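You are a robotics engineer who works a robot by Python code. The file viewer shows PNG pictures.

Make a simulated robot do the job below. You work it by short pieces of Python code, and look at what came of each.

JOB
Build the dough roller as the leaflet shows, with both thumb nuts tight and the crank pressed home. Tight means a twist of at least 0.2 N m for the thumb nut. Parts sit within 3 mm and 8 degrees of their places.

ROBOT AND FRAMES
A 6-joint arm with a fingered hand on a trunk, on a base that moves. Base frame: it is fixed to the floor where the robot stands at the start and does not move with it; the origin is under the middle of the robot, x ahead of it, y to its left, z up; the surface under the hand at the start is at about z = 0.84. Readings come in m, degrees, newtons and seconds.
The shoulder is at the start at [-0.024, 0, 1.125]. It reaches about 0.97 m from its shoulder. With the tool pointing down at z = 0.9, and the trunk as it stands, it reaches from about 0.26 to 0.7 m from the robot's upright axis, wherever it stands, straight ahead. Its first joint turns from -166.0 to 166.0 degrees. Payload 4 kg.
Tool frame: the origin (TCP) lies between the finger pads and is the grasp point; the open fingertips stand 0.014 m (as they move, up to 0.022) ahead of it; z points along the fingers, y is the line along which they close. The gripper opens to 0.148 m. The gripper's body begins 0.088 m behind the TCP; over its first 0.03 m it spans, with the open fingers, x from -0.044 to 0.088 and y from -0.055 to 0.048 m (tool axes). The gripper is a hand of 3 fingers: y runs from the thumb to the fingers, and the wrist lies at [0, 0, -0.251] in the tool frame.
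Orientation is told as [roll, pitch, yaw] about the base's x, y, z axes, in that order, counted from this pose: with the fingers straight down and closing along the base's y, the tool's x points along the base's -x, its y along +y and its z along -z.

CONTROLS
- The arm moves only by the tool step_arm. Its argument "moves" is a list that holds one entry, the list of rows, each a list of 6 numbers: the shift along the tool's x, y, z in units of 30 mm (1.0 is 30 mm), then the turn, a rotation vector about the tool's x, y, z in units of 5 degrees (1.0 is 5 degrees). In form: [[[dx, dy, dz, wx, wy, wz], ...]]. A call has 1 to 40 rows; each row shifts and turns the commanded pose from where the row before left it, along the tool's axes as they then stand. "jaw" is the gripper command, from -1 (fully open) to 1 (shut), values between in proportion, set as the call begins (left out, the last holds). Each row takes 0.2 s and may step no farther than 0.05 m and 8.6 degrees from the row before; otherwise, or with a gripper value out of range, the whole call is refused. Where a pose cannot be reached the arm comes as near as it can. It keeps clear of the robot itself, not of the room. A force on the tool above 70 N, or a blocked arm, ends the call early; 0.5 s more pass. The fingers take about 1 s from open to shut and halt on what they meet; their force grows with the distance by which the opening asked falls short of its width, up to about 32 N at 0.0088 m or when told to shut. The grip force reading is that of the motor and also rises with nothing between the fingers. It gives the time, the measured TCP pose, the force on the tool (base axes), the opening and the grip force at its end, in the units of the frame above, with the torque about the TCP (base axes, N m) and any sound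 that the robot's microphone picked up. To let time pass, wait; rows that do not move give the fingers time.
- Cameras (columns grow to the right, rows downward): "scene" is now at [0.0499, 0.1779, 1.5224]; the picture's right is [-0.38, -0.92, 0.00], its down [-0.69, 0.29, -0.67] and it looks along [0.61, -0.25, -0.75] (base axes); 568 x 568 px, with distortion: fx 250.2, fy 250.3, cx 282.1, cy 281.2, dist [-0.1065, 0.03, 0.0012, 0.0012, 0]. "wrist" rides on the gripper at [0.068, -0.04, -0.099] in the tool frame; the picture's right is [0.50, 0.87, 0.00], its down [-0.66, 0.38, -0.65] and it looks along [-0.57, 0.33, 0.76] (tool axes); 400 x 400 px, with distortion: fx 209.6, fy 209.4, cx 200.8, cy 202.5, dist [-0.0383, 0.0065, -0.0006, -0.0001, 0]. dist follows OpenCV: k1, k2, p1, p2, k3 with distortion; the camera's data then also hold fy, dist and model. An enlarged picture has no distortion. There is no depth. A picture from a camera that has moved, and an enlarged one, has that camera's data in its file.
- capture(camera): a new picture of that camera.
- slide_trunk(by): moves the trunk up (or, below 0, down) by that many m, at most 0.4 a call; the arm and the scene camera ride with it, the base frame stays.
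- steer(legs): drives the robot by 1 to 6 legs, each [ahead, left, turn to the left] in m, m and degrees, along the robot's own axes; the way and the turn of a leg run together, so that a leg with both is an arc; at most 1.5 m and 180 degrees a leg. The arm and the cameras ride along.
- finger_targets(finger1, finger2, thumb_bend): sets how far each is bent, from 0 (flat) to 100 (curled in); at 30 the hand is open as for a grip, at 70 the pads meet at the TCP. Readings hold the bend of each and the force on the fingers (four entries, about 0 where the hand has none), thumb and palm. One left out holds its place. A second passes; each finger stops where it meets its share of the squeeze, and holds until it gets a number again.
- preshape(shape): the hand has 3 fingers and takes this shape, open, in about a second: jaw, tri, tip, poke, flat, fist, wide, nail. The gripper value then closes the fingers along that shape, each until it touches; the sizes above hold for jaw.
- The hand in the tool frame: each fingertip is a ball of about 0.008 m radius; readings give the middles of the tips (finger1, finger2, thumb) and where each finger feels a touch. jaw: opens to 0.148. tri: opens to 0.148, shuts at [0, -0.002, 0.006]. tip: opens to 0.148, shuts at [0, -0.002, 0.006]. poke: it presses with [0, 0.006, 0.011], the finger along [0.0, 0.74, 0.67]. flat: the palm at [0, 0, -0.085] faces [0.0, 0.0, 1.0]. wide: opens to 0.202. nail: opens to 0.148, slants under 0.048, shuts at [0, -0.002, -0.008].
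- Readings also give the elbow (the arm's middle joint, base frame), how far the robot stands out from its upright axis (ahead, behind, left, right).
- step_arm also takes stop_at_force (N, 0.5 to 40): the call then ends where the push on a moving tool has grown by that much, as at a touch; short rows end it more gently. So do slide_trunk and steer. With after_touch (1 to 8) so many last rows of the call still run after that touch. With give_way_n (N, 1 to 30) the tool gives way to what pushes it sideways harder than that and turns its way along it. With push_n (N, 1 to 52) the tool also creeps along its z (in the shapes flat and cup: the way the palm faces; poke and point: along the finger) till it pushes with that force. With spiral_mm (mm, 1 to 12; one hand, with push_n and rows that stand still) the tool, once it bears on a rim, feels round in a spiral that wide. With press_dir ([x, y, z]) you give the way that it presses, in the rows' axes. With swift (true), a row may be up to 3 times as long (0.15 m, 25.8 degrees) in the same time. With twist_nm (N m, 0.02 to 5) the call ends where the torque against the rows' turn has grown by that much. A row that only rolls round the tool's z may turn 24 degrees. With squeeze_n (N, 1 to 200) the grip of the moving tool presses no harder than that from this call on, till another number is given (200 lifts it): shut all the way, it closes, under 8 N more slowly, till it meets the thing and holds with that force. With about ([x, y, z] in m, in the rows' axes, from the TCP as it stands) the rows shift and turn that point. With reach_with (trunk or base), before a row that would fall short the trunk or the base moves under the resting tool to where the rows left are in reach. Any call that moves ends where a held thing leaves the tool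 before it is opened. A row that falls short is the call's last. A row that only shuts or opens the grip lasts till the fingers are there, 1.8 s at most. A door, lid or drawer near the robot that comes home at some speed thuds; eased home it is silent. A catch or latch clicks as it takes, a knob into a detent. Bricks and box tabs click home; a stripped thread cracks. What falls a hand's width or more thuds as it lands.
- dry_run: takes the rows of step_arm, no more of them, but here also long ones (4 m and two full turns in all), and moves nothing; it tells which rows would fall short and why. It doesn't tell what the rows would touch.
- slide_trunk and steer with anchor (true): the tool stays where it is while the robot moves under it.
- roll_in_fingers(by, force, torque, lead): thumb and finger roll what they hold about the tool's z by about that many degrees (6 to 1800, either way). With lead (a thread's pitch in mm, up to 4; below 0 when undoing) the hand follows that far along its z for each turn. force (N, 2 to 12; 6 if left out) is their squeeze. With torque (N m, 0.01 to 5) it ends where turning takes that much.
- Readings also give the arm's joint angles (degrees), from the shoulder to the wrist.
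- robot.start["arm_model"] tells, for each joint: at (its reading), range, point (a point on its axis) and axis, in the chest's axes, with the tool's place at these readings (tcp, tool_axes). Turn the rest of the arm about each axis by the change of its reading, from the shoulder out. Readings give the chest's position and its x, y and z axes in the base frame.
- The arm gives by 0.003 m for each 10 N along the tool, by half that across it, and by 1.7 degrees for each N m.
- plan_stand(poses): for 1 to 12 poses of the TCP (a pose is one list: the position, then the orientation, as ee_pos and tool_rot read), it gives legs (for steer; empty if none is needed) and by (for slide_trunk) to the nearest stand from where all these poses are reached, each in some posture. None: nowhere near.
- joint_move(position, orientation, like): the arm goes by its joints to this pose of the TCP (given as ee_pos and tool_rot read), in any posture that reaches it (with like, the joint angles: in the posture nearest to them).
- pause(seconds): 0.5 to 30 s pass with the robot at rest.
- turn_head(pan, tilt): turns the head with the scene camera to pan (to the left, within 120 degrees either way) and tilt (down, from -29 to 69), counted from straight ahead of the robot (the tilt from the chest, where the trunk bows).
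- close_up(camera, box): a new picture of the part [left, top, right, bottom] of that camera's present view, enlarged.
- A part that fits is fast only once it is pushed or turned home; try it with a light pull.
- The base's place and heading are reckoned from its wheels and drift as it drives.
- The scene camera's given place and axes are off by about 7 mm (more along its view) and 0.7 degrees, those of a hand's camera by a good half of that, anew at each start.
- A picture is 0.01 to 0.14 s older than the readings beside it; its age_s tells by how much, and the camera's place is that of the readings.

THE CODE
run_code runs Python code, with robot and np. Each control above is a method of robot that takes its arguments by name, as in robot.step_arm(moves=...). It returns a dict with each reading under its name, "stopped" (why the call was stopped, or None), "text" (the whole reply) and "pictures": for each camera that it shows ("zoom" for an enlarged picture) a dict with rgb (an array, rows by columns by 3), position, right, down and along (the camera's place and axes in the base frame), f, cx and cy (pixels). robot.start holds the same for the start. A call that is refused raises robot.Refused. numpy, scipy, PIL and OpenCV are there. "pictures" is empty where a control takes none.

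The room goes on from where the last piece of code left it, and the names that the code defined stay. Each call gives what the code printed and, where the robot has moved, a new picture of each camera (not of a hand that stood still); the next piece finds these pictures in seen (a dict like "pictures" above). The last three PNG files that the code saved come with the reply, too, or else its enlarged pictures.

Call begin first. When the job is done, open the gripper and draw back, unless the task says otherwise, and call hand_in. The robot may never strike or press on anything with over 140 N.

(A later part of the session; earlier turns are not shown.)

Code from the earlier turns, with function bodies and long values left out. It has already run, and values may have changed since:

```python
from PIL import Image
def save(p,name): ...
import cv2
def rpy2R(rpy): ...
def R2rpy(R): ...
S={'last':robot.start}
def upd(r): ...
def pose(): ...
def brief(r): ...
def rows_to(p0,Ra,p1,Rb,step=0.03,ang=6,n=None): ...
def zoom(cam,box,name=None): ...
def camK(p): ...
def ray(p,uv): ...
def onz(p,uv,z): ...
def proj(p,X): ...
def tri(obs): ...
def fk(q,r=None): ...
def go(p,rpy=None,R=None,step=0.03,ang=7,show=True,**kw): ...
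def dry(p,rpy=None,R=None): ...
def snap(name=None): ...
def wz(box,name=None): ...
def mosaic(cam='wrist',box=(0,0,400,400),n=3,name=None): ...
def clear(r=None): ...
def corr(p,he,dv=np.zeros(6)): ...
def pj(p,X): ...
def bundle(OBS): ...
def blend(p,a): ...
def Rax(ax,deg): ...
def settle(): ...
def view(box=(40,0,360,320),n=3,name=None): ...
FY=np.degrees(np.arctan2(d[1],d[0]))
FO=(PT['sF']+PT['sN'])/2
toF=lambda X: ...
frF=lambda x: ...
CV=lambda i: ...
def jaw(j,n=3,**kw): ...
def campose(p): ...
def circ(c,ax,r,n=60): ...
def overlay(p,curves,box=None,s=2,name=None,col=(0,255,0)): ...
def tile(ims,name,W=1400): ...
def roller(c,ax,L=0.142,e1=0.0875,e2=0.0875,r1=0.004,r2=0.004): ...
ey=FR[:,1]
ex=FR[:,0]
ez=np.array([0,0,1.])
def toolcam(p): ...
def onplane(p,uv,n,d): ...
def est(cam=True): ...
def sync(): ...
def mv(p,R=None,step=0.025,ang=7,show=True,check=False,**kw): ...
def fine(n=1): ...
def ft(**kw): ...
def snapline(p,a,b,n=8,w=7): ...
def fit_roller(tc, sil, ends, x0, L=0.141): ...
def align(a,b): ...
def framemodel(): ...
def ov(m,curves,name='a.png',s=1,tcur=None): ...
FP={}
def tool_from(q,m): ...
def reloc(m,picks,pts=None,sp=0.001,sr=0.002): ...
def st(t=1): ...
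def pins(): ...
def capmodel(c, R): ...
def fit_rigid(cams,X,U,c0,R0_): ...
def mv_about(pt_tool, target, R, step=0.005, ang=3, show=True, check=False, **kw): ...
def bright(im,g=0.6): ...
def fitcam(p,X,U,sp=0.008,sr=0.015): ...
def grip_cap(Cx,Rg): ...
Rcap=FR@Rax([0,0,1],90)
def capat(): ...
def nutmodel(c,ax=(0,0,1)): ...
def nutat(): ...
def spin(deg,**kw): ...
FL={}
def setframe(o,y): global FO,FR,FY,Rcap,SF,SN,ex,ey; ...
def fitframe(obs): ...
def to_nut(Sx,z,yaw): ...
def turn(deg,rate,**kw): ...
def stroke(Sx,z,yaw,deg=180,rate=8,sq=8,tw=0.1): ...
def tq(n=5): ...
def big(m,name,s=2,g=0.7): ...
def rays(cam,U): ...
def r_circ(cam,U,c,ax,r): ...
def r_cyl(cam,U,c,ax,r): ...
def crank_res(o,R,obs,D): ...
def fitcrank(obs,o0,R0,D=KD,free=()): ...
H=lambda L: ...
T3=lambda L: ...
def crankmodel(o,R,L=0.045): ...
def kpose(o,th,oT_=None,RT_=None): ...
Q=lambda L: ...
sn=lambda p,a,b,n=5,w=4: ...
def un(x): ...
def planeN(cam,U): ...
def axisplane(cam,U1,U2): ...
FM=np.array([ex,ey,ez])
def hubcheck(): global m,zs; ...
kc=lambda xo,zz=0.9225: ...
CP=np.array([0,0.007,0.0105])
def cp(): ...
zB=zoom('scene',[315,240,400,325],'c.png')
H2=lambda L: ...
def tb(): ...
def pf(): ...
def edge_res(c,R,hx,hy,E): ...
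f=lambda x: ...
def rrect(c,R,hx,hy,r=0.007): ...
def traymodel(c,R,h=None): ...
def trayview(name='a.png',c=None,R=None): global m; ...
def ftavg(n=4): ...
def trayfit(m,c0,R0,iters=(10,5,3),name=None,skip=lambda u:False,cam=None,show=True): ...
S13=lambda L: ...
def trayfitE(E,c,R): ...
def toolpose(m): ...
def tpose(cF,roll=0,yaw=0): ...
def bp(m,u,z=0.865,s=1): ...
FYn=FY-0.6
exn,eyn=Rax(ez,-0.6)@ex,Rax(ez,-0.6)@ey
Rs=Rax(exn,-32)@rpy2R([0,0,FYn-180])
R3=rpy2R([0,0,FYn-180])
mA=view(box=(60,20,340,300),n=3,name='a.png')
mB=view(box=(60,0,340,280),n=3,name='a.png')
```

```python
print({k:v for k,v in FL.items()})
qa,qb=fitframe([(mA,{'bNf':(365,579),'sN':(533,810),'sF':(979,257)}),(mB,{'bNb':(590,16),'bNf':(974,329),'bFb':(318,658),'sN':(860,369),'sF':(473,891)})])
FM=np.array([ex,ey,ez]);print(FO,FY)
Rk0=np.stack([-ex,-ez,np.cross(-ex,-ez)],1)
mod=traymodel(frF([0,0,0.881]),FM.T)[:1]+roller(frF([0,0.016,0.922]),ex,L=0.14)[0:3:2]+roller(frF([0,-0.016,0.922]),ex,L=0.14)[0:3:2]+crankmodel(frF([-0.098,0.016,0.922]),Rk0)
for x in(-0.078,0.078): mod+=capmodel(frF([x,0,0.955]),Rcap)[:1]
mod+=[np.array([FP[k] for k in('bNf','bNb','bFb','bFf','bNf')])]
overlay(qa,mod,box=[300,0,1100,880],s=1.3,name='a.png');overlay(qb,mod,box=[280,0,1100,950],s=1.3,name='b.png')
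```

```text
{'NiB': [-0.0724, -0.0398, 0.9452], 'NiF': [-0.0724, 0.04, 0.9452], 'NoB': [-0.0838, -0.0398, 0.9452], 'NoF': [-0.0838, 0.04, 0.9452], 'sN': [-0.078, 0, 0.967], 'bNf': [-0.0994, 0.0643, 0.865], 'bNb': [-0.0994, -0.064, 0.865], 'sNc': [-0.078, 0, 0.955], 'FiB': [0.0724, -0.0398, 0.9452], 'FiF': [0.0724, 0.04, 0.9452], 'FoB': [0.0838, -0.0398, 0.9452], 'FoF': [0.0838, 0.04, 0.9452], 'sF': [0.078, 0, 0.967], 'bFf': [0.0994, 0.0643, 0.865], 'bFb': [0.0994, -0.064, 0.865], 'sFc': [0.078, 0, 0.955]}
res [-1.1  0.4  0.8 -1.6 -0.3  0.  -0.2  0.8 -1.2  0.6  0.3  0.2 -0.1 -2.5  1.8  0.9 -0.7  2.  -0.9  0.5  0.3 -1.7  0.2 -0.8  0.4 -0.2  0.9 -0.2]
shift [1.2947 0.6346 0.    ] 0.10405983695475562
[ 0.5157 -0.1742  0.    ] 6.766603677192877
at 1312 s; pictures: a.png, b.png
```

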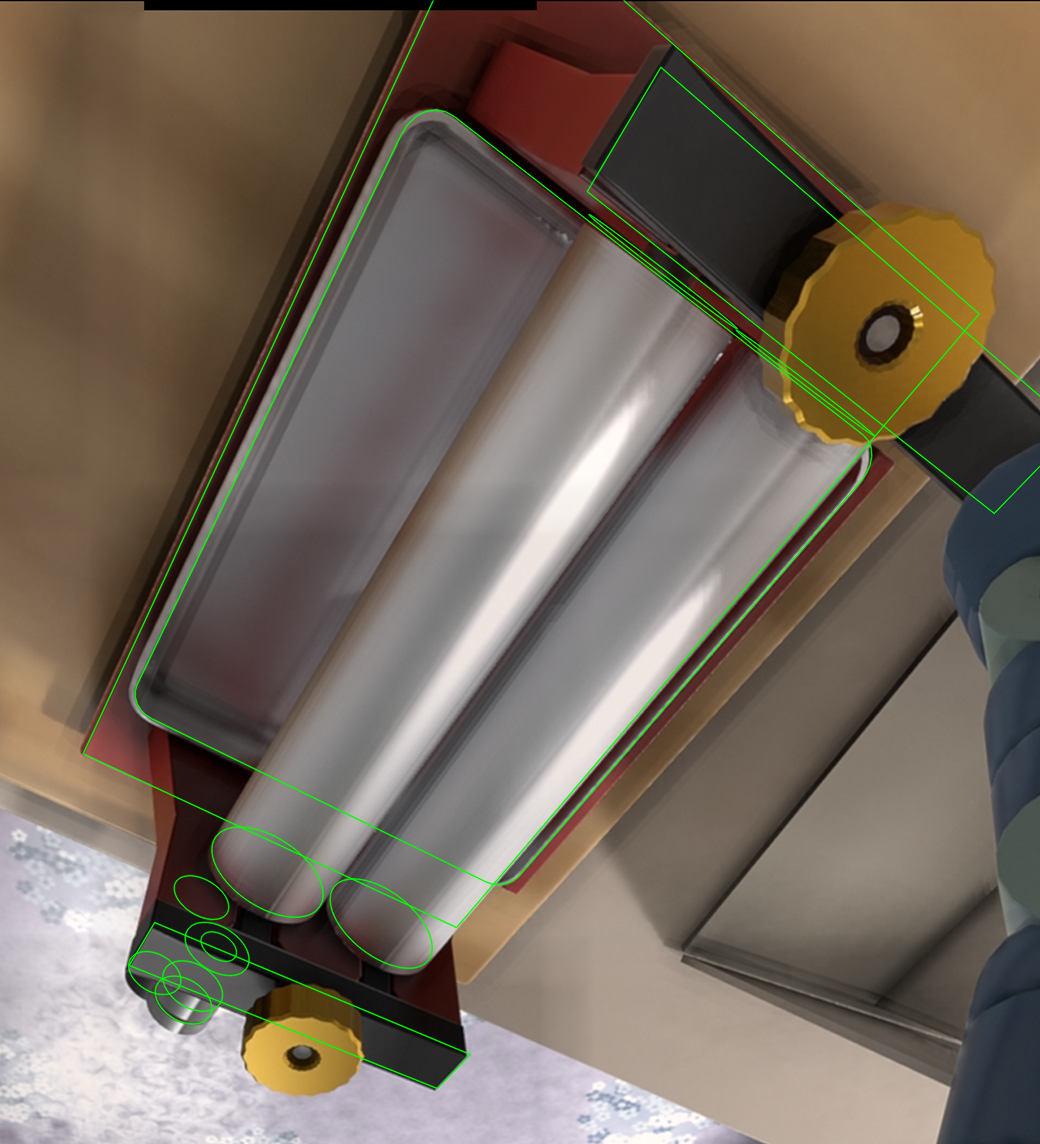

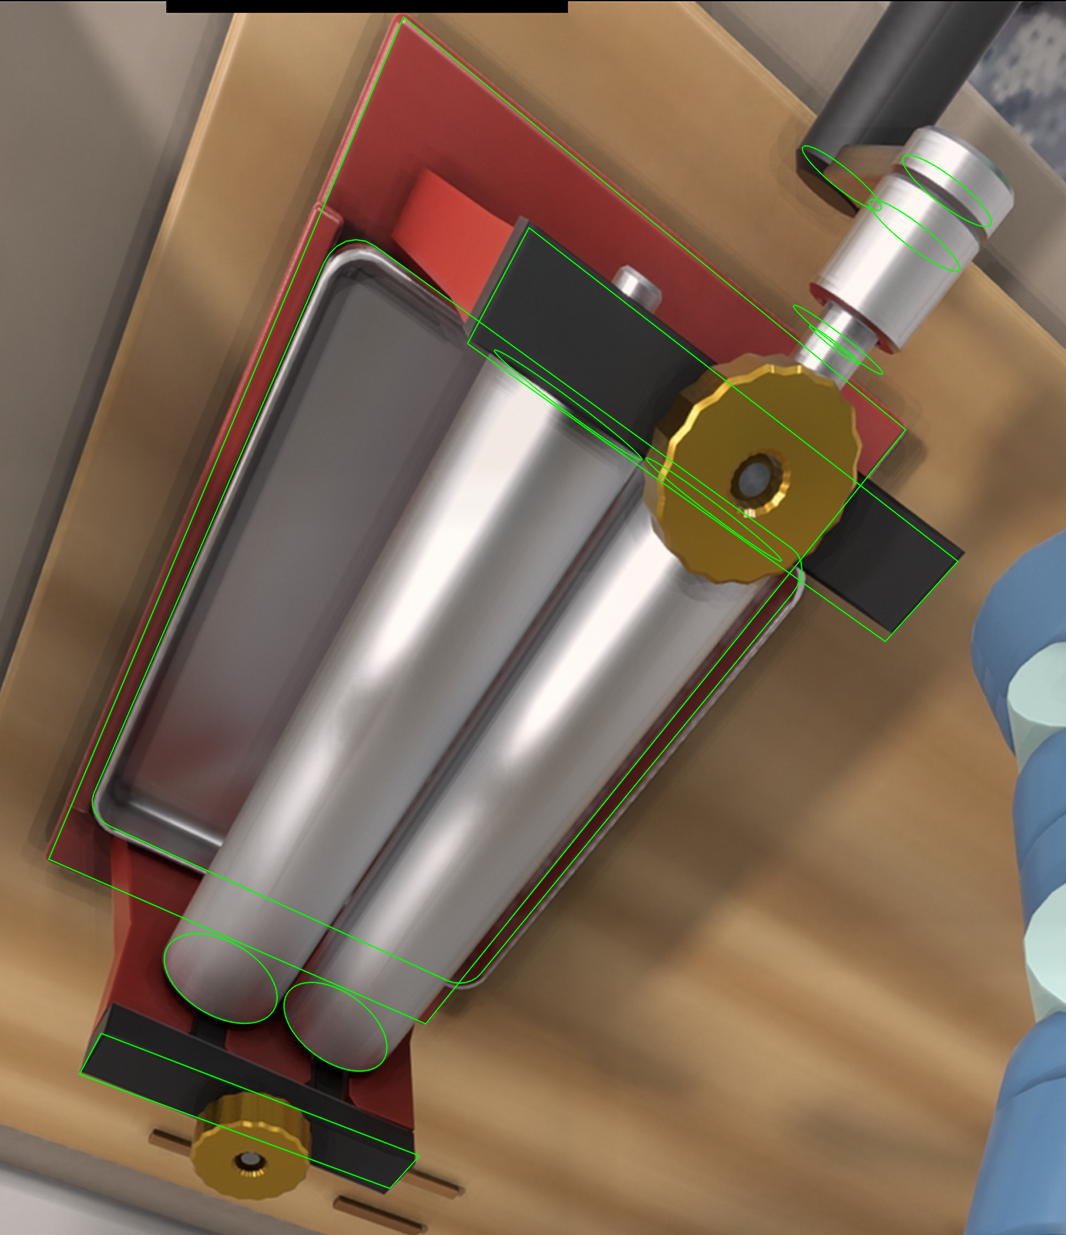

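```python
def bq(cam,u,z):
    d=rays(cam,[np.array(u,float)])[0];return toF(cam['position']+d*(z-cam['position'][2])/d[2]).round(4)
print('cam',toF(qb['position']))
Kobs=[(qb,'open',np.array([(905,219),(925,229),(950,247),(970,267)],float))]
for nm,u,z in [('hub L',(903,222),0.927),('hub R',(971,270),0.917),('groove L',(968,130),0.927),('groove R',(1035,190),0.917),('idle stub',(762,206),0.924),('cheek foot out',(609,130),0.865),('cheek foot in',(583,183),0.865),('stop end',(527,158),0.877)]:
    print(nm,bq(qb,u,z))
print('camA',toF(qa['position']))
for nm,u,z in [('drive far end L',(750,172),0.922),('drive far end R',(865,258),0.922),('cheek foot in',(661,86),0.865),('cheek foot out',(690,32),0.865)]: print(nm,bq(qa,u,z))
mz=view(box=(270,0,350,80),n=1);big(mz,'a.png',s=2.5,g=0.8)
```

```text
cam [-0.082  -0.0622  1.1163]
hub L [-0.1009  0.0054  0.927 ]
hub R [-0.1031  0.028   0.917 ]
groove L [-0.117   0.0055  0.927 ]
groove R [-0.1192  0.0284  0.917 ]
idle stub [-0.0891 -0.0198  0.924 ]
cheek foot out [-0.0842 -0.0493  0.865 ]
cheek foot in [-0.0721 -0.0496  0.865 ]
stop end [-0.07   -0.0643  0.877 ]
camA [0.0657 0.0722 1.1166]
drive far end L [0.0687 0.031  0.922 ]
drive far end R [ 0.0692 -0.0004  0.922 ]
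cheek foot in [0.0723 0.0495 0.865 ]
cheek foot out [0.0842 0.0492 0.865 ]
view 105 [ 0.5048 -0.1945  1.0135] [0.4, -0.2, 6.6]
at 1312 s; pictures: scene, wrist, a.png
```

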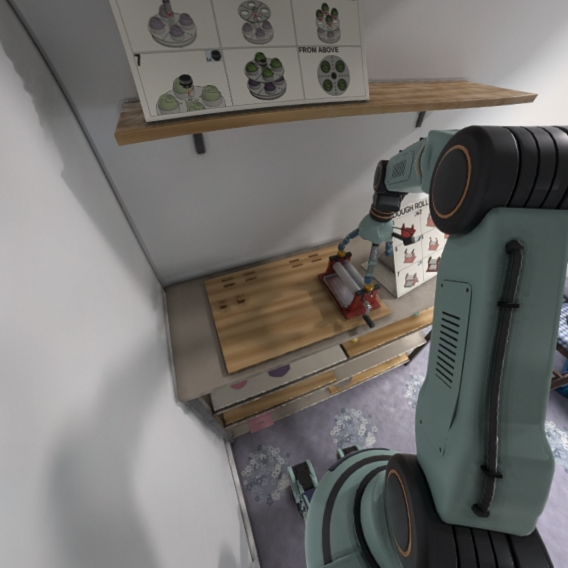

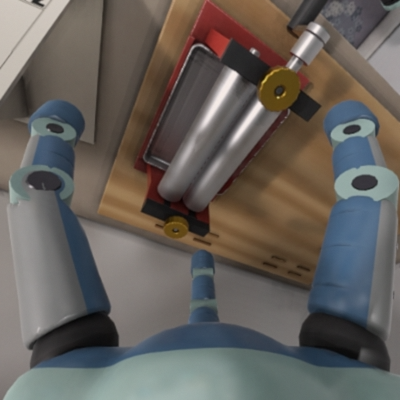

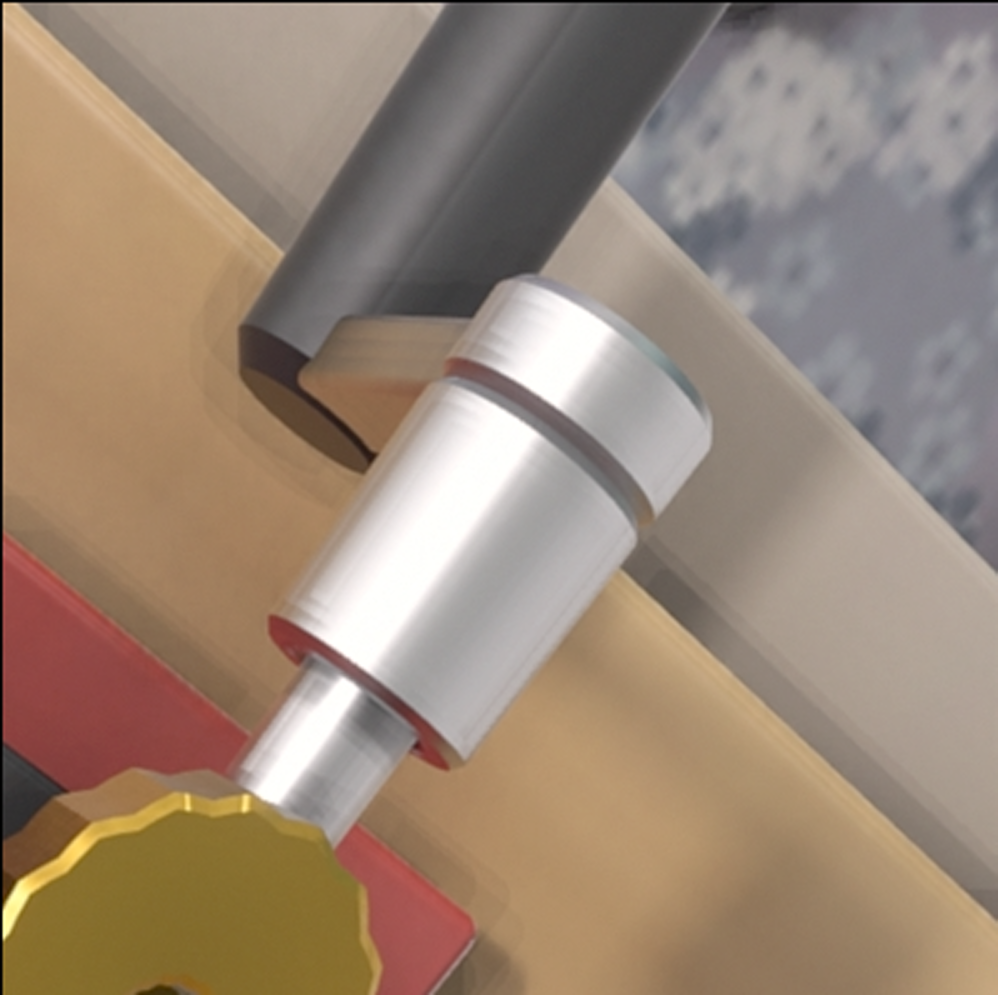

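```python
mv(frF([-0.10,0.02,1.02]),rpy2R([0,0,FY-45]),step=0.015,ang=5,check=True)
mv(frF([-0.20,0.05,1.03]),rpy2R([0,0,FY-90]),step=0.02,ang=5,check=True)
mv(frF([-0.24,-0.02,1.02]),rpy2R([0,0,FY-90]),step=0.02,ang=5,check=True);settle()
zN=zoom('scene',[315,240,400,325])
a_,b_=[cv2.resize(bright(z['rgb'],0.7),None,fx=2,fy=2,interpolation=cv2.INTER_CUBIC) for z in(zB,zN)]
tile([a_[180:520,160:560],b_[180:520,160:560],a_[700:1136,520:860],b_[700:1136,520:860]],'a.png',W=820)
print(zB['position'],zN['position'])
```

```text
pos [0.4132, -0.1653, 1.0196] rot [0.2, 0.2, -38.3] F [0.1, 0.8, -0.1] T [0.01, -0.02, 0.0] w 0.1477 gf 0.1 stop None
pos [0.3112, -0.1488, 1.0296] rot [0.2, 0.3, -83.3] F [0.7, 0.9, -0.1] T [0.02, 0.01, 0.0] w 0.1477 gf 0.0 stop None
pos [0.281, -0.2209, 1.018] rot [0.2, 0.4, -83.1] F [0.0, 0.3, -0.7] T [-0.02, -0.03, 0.02] w 0.1477 gf 0.0 stop None
[0.0537 0.1882 1.5228] [0.0537 0.1882 1.5228]
at 1319 s; pictures: scene, wrist, a.png
```

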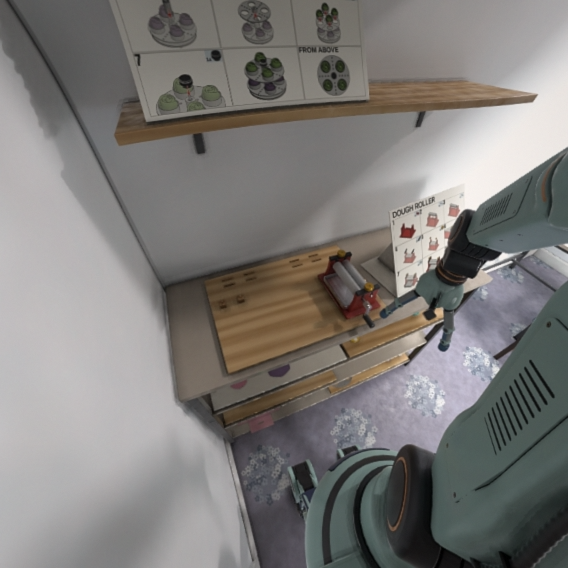

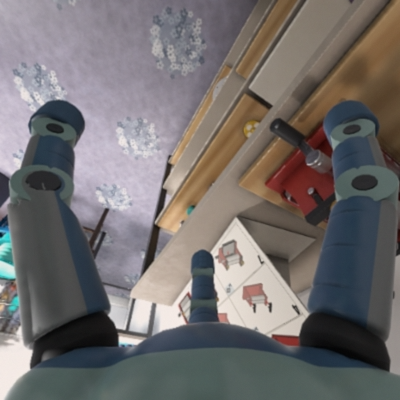

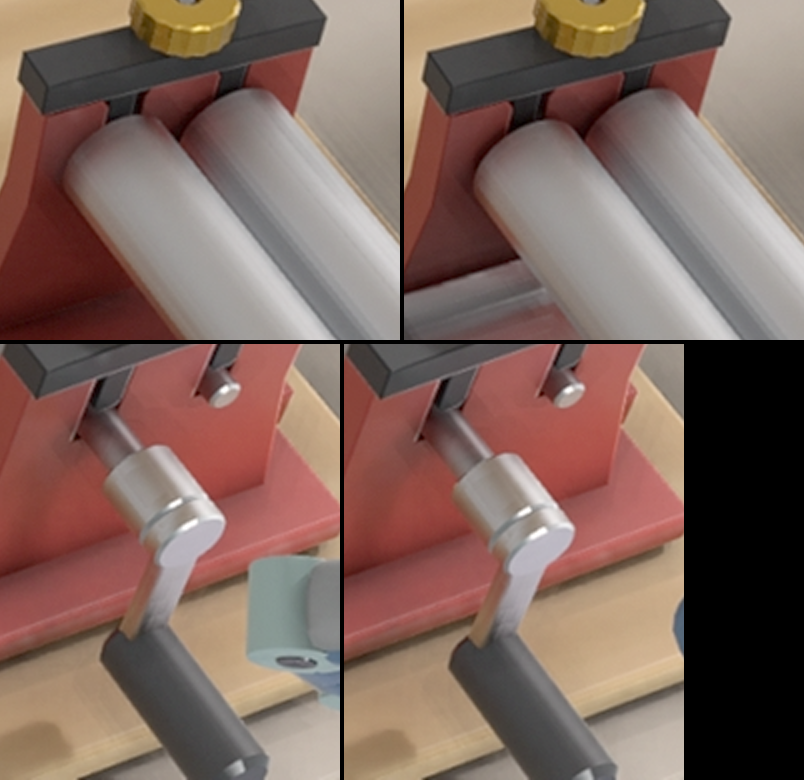

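```python
def shift(box):
    l,t,r_,b=box;A=cv2.resize(zB['rgb'],None,fx=4,fy=4,interpolation=cv2.INTER_CUBIC).astype(np.float32);B=cv2.resize(zN['rgb'],None,fx=4,fy=4,interpolation=cv2.INTER_CUBIC).astype(np.float32)
    T=A[t*4:b*4,l*4:r_*4];W=B[(t-10)*4:(b+10)*4,(l-10)*4:(r_+10)*4];res=cv2.matchTemplate(W,T,cv2.TM_CCOEFF_NORMED);y,x=np.unravel_index(res.argmax(),res.shape);return np.array([x/4-10,y/4-10])
for nm,box,X in [('far cap',(90,110,130,145),[0.07,0.04,0.95]),('roller end',(112,150,150,190),[0.07,0.02,0.93]),('hub',(325,420,372,458),[-0.12,0.016,0.922]),('near cap',(258,335,300,378),[-0.08,0.04,0.95])]:
    s=shift(box);j=pj(zN,frF(X)+ex*0.001)[0]-pj(zN,frF(X))[0];print(nm,s,'mm along x',round(s@j/(j@j),2))
mv(frF([-0.22,0.16,1.02]),rpy2R([0,0,FY-90]),step=0.02,check=True);settle()
z1=zoom('scene',[440,240,468,272]);z2=zoom('scene',[420,252,446,280]);z3=zoom('scene',[310,238,400,335])
tile([z1['rgb'],z2['rgb'],z3['rgb']],'a.png',W=1750)
```

```text
far cap [0.25 0.  ] mm along x -0.09
roller end [1.75 2.5 ] mm along x -1.91
hub [2.5  4.25] mm along x -2.28
near cap [0.25 0.  ] mm along x -0.07
pos [0.2784, -0.0407, 1.0191] rot [0.1, 0.0, -83.1] F [0.0, -0.7, -0.4] T [0.0, -0.03, -0.01] w 0.1477 gf 0.0 stop None
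at 1321 s; pictures: scene, wrist, a.png
```

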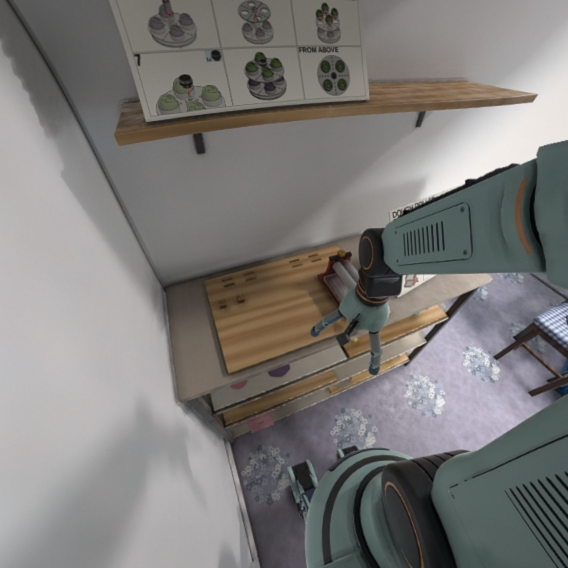

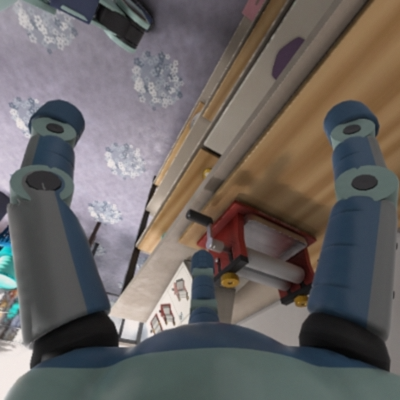

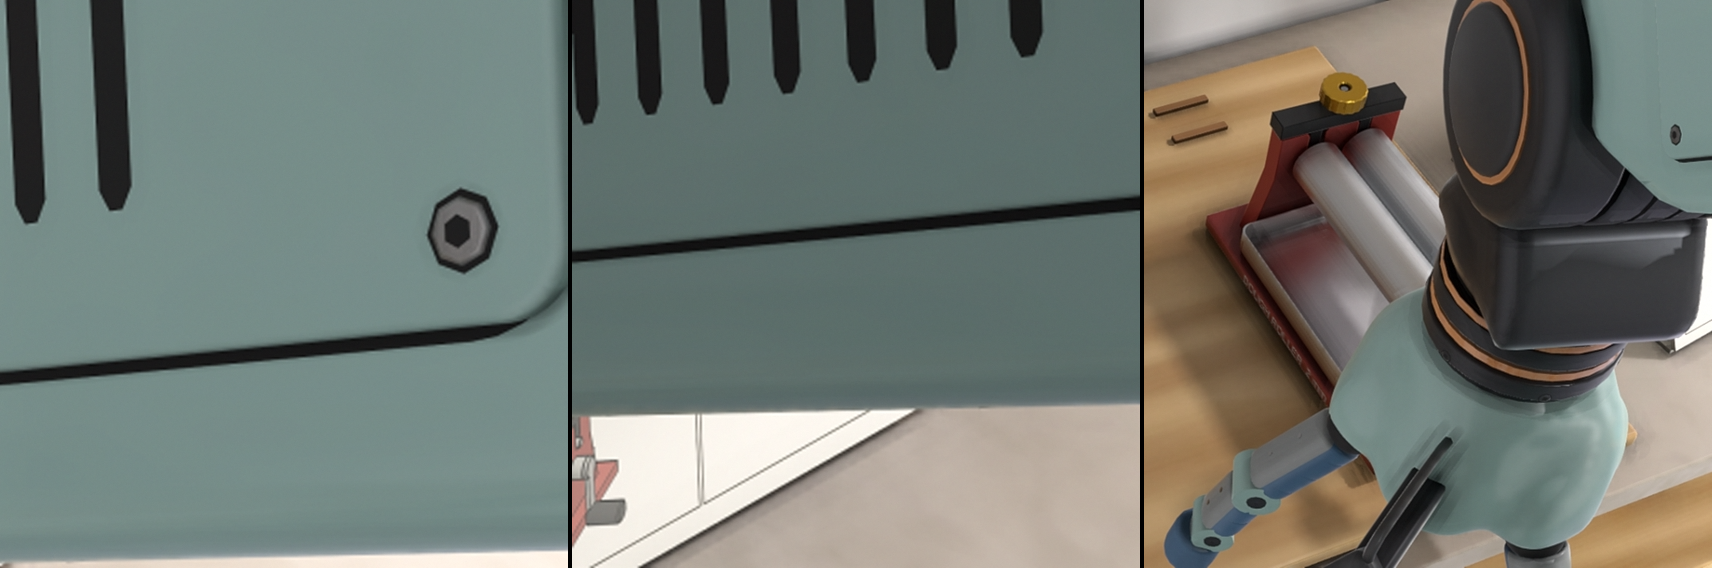

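```python
Rp=Rax(ey,-25)@rpy2R([0,0,FY-90])
mv(frF([-0.19,0.03,0.99]),Rax(ey,-10)@rpy2R([0,0,FY-90]),step=0.02,check=True)
upd(robot.preshape(shape='poke'))
mv(frF([-0.190,0.016,0.955])-Rp@CP,Rp,step=0.012,ang=4,check=True);settle()
z1=zoom('scene',[440,242,468,272]);z2=zoom('scene',[420,252,446,280])
tile([z1['rgb'],z2['rgb']],'a.png',W=1750)
```

```text
pos [0.3227, -0.1665, 0.9879] rot [10.1, 0.1, -82.9] F [-0.2, 0.9, -0.3] T [-0.02, 0.01, 0.02] w 0.1477 gf 0.1 stop None
pos [0.3131, -0.1829, 0.9597] rot [24.9, 0.2, -83.0] F [-0.3, 0.0, 0.0] T [0.0, 0.02, 0.0] w 0.0 gf 0.1 stop None
at 1327 s; pictures: scene, wrist, a.png
```

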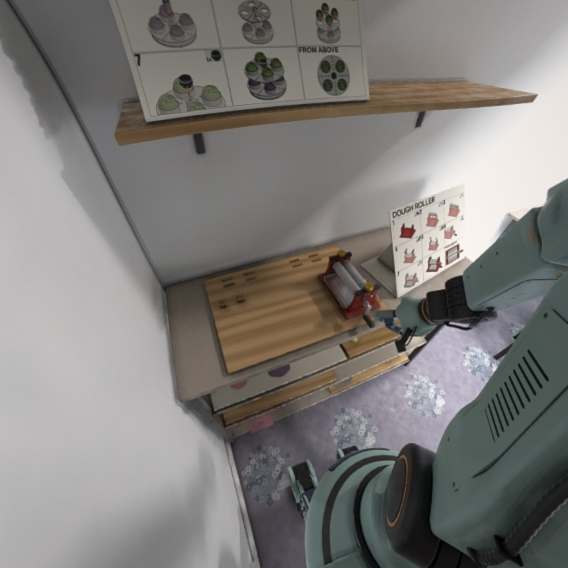

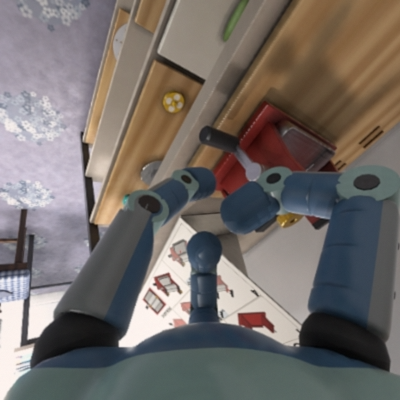

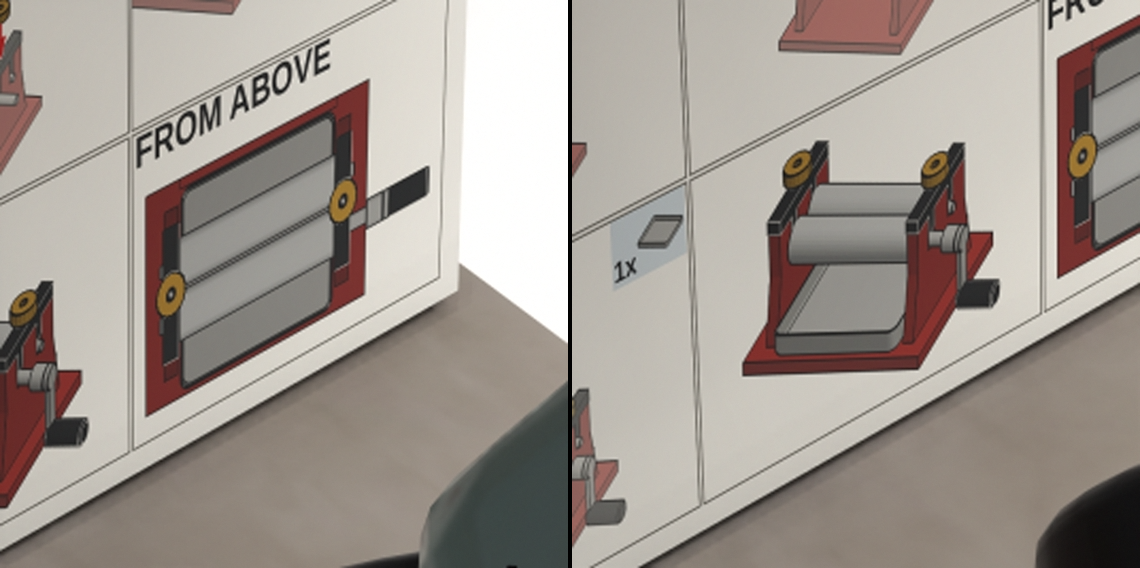

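```python
src=np.float32([(146,197),(369,80),(364,294),(146,416)]);k=5
dst=np.float32([(0,0),(200,0),(200,128),(0,128)])*k+50
Hm=cv2.getPerspectiveTransform(src,dst);im=cv2.warpPerspective(z1['rgb'],Hm,(1420,740),flags=cv2.INTER_CUBIC)
for x in range(190,270,10): cv2.line(im,(50+x*k,300),(50+x*k,380),(0,255,0),1)
for y in (4,124): cv2.line(im,(300,50+y*k),(500,50+y*k),(0,255,0),1)
for x in (30,170): cv2.line(im,(50+x*k,120),(50+x*k,200),(0,255,0),1)
Image.fromarray(im).save('a.png')
```

```text
at 1327 s; pictures: a.png
```

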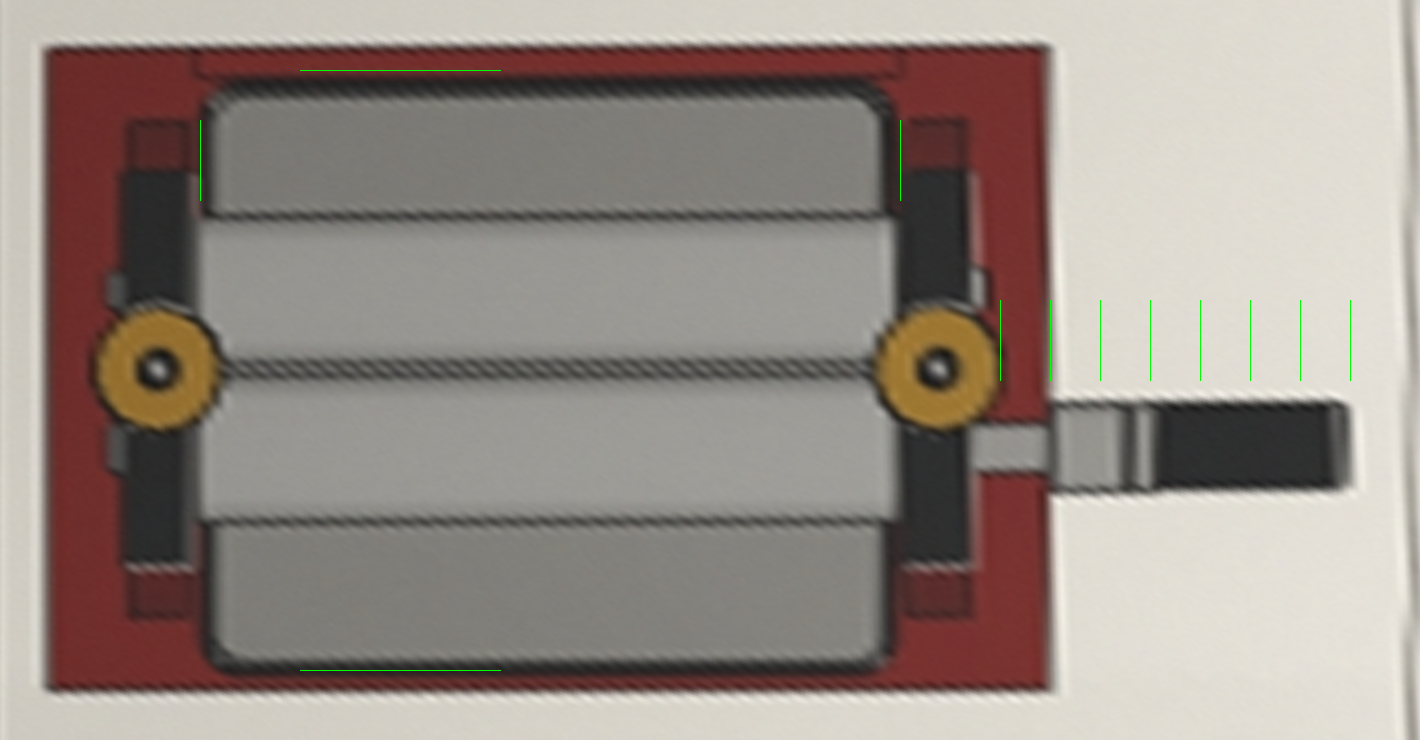

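```python
mv(frF([-0.145,0.016,0.926])-Rp@CP,Rp,step=0.008,check=True,stop_at_force=3)
mv(frF([-0.129,0.016,0.9235])-Rp@CP,Rp,step=0.002,check=True,stop_at_force=2.5);settle();print(cp(),S['last']['fingertips'])
for x in np.arange(-0.127,-0.112,0.001):
    mv(frF([x,0.016,0.9235])-Rp@CP,Rp,step=0.001,show=False)
    rr=upd(robot.pause(seconds=0.5));F=FM@np.array(rr['mean force']);print(round(x,3),cp().round(4),F.round(1),rr['finger forces'][4])
    if F[0]<-3.5:break
mv(frF([-0.135,0.016,0.926])-Rp@CP,Rp,step=0.003)
mv(frF([-0.190,0.016,0.955])-Rp@CP,Rp,step=0.01,check=True);settle()
zN=zoom('scene',[315,240,400,325])
for nm,box,X in [('far cap',(90,110,130,145),[0.07,0.04,0.95]),('roller end',(112,150,150,190),[0.07,0.02,0.93]),('hub',(325,420,372,458),[-0.12,0.016,0.922]),('near cap',(258,335,300,378),[-0.08,0.04,0.95])]:
    s=shift(box);j=pj(zN,frF(X)+ex*0.001)[0]-pj(zN,frF(X))[0];print(nm,s,'mm along x',round(s@j/(j@j),2))
tile([zB['rgb'],zN['rgb']],'a.png')
```

```text
pos [0.359, -0.175, 0.9317] rot [24.9, 0.2, -83.0] F [0.0, 0.3, -0.1] T [0.02, 0.02, 0.01] w 0.0 gf 0.1 stop None
pos [0.3756, -0.1735, 0.9277] rot [24.9, 0.2, -83.0] F [-0.5, -0.6, -0.2] T [-0.03, -0.01, 0.0] w 0.0 gf 0.0 stop None
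[-0.1285  0.0167  0.9221] [[0.0172, 0.0088, -0.0332], [-0.0157, 0.0086, -0.0318], [-0.0006, 0.0, 0.0064]]
-0.127 [-0.1265  0.0169  0.9225] [0.1 0.3 0.1] 0.0
-0.126 [-0.1254  0.0164  0.9224] [0.4 0.2 0.2] 0.0
-0.125 [-0.1249  0.017   0.9216] [-0.1 -0.3 -0. ] 0.0
-0.124 [-0.1236  0.0163  0.9232] [ 0.  -0.1 -0.4] 0.1
-0.123 [-0.1219  0.0165  0.9233] [-0.3 -0.1 -0.1] 0.2
-0.122 [-0.1213  0.0174  0.923 ] [-1.3 -0.2 -0.2] 1.0
-0.121 [-0.1194  0.0173  0.9236] [-0.9  0.3 -0.8] 1.0
-0.12 [-0.1194  0.0173  0.9236] [-0.9  0.3 -0.1] 0.9
-0.119 [-0.1188  0.0169  0.9234] [-3.  -0.2  0.9] 3.3
-0.118 [-0.1178  0.0168  0.9227] [-3.1  0.7  0.2] 3.5
-0.117 [-0.1175  0.0173  0.9229] [-4.6 -0.3  0.1] 5.0
pos [0.3694, -0.1739, 0.9312] rot [24.9, 0.2, -83.0] F [0.2, -0.3, -0.9] T [-0.01, -0.02, 0.0] w 0.0 gf 0.1 stop None
pos [0.3149, -0.1808, 0.959] rot [25.2, 0.2, -83.0] F [-0.3, 0.2, -0.1] T [0.01, -0.01, 0.05] w 0.0 gf 0.0 stop None
far cap [0. 0.] mm along x 0.0
roller end [ 1.25 -0.5 ] mm along x -0.23
hub [-0.25  0.  ] mm along x 0.07
near cap [0.25 0.  ] mm along x -0.07
at 1348 s; pictures: scene, wrist, a.png
```

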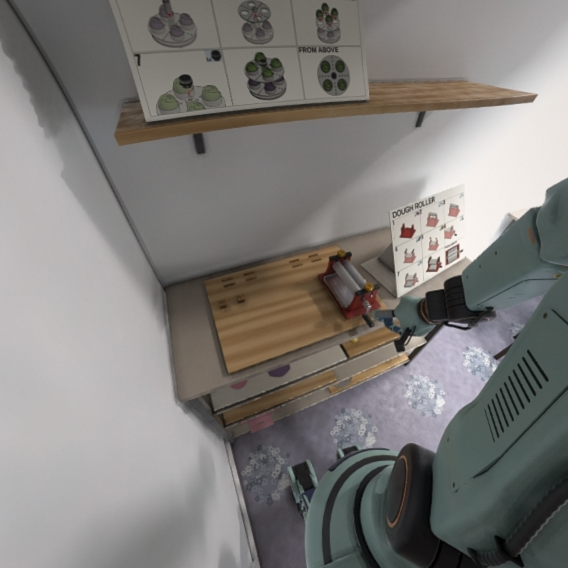

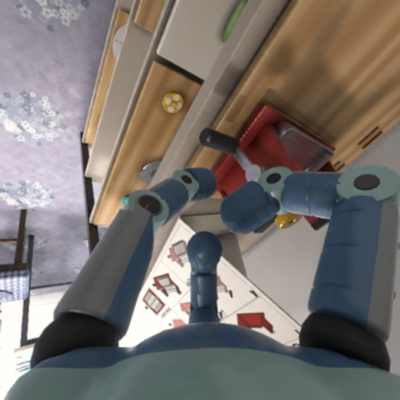

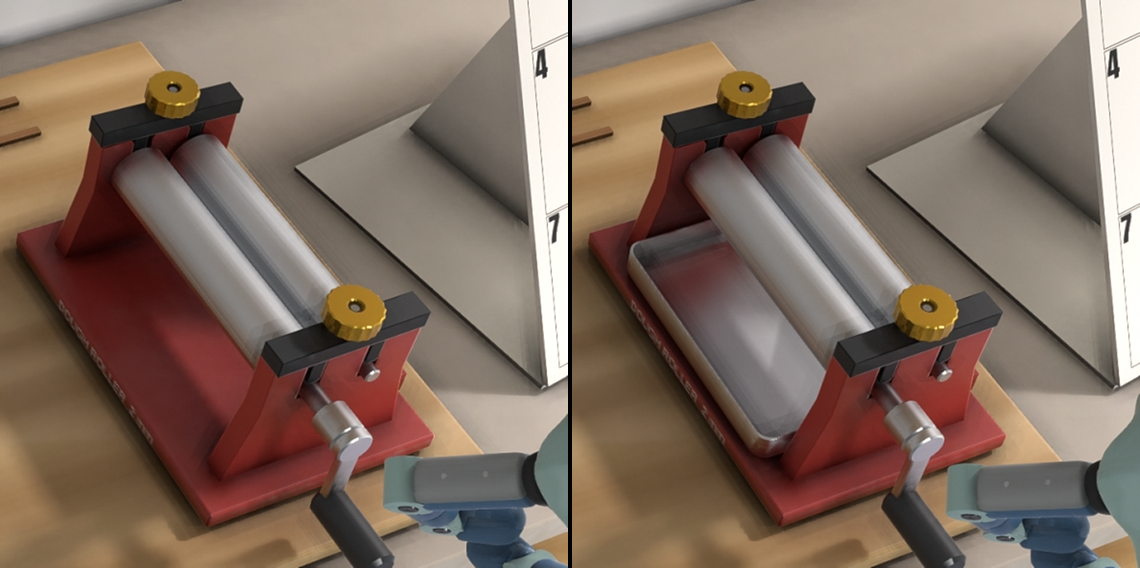

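```python
mv(frF([-0.20,0.03,1.0]),Rax(ey,-10)@rpy2R([0,0,FY-90]),step=0.015,ang=4,check=True)
mv(np.array([0.33,0.12,1.05]),rpy2R([0,0,-60]),step=0.025,ang=5,check=True)
upd(robot.preshape(shape='jaw'));r=jaw(-1,n=3,squeeze_n=200);brief(r)
upd(robot.pause(seconds=3));print(clear())
zoom('scene',[305,235,405,335],'a.png')
m=view(box=(0,100,300,400),n=2,name='b.png')
```

```text
pos [0.3126, -0.1672, 0.9998] rot [10.0, 0.1, -83.0] F [0.0, 0.4, 0.1] T [0.01, 0.0, 0.03] w 0.0 gf 0.1 stop None
pos [0.3291, 0.121, 1.051] rot [0.3, 0.0, -60.0] F [0.0, 0.1, 0.5] T [0.02, -0.04, 0.03] w 0.0 gf 0.0 stop None
pos [0.3289, 0.1207, 1.051] rot [0.3, 0.1, -60.0] F [0.2, 0.0, -0.3] T [0.03, -0.05, 0.0] w 0.1473 gf 0.1 stop None
0.152
view 106 [0.3289 0.1207 1.051 ] [0.3, 0.1, -60.0]
at 1358 s; pictures: scene, wrist, a.png, b.png
```

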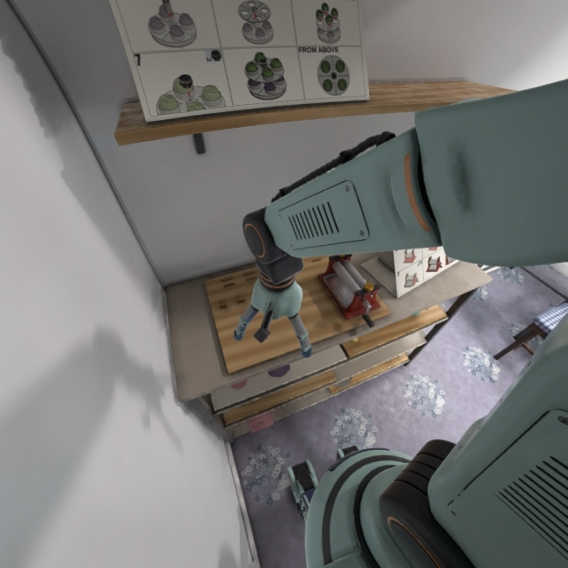

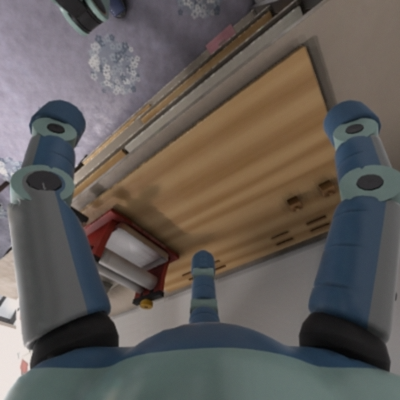

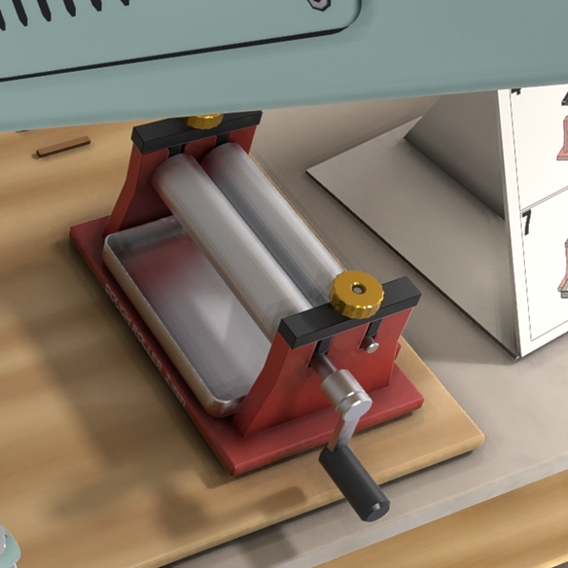

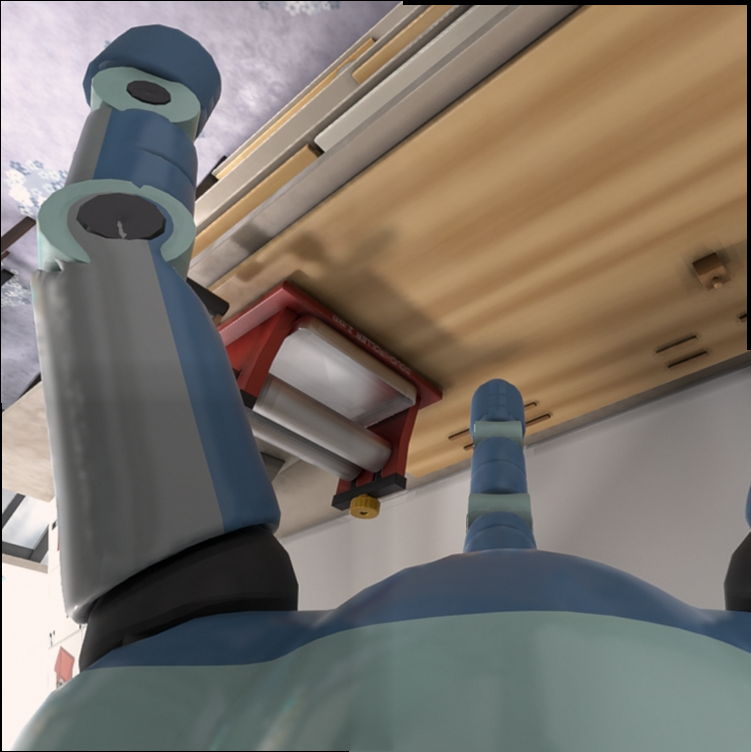

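Request:
hand_in()

```text
Handed in.
```

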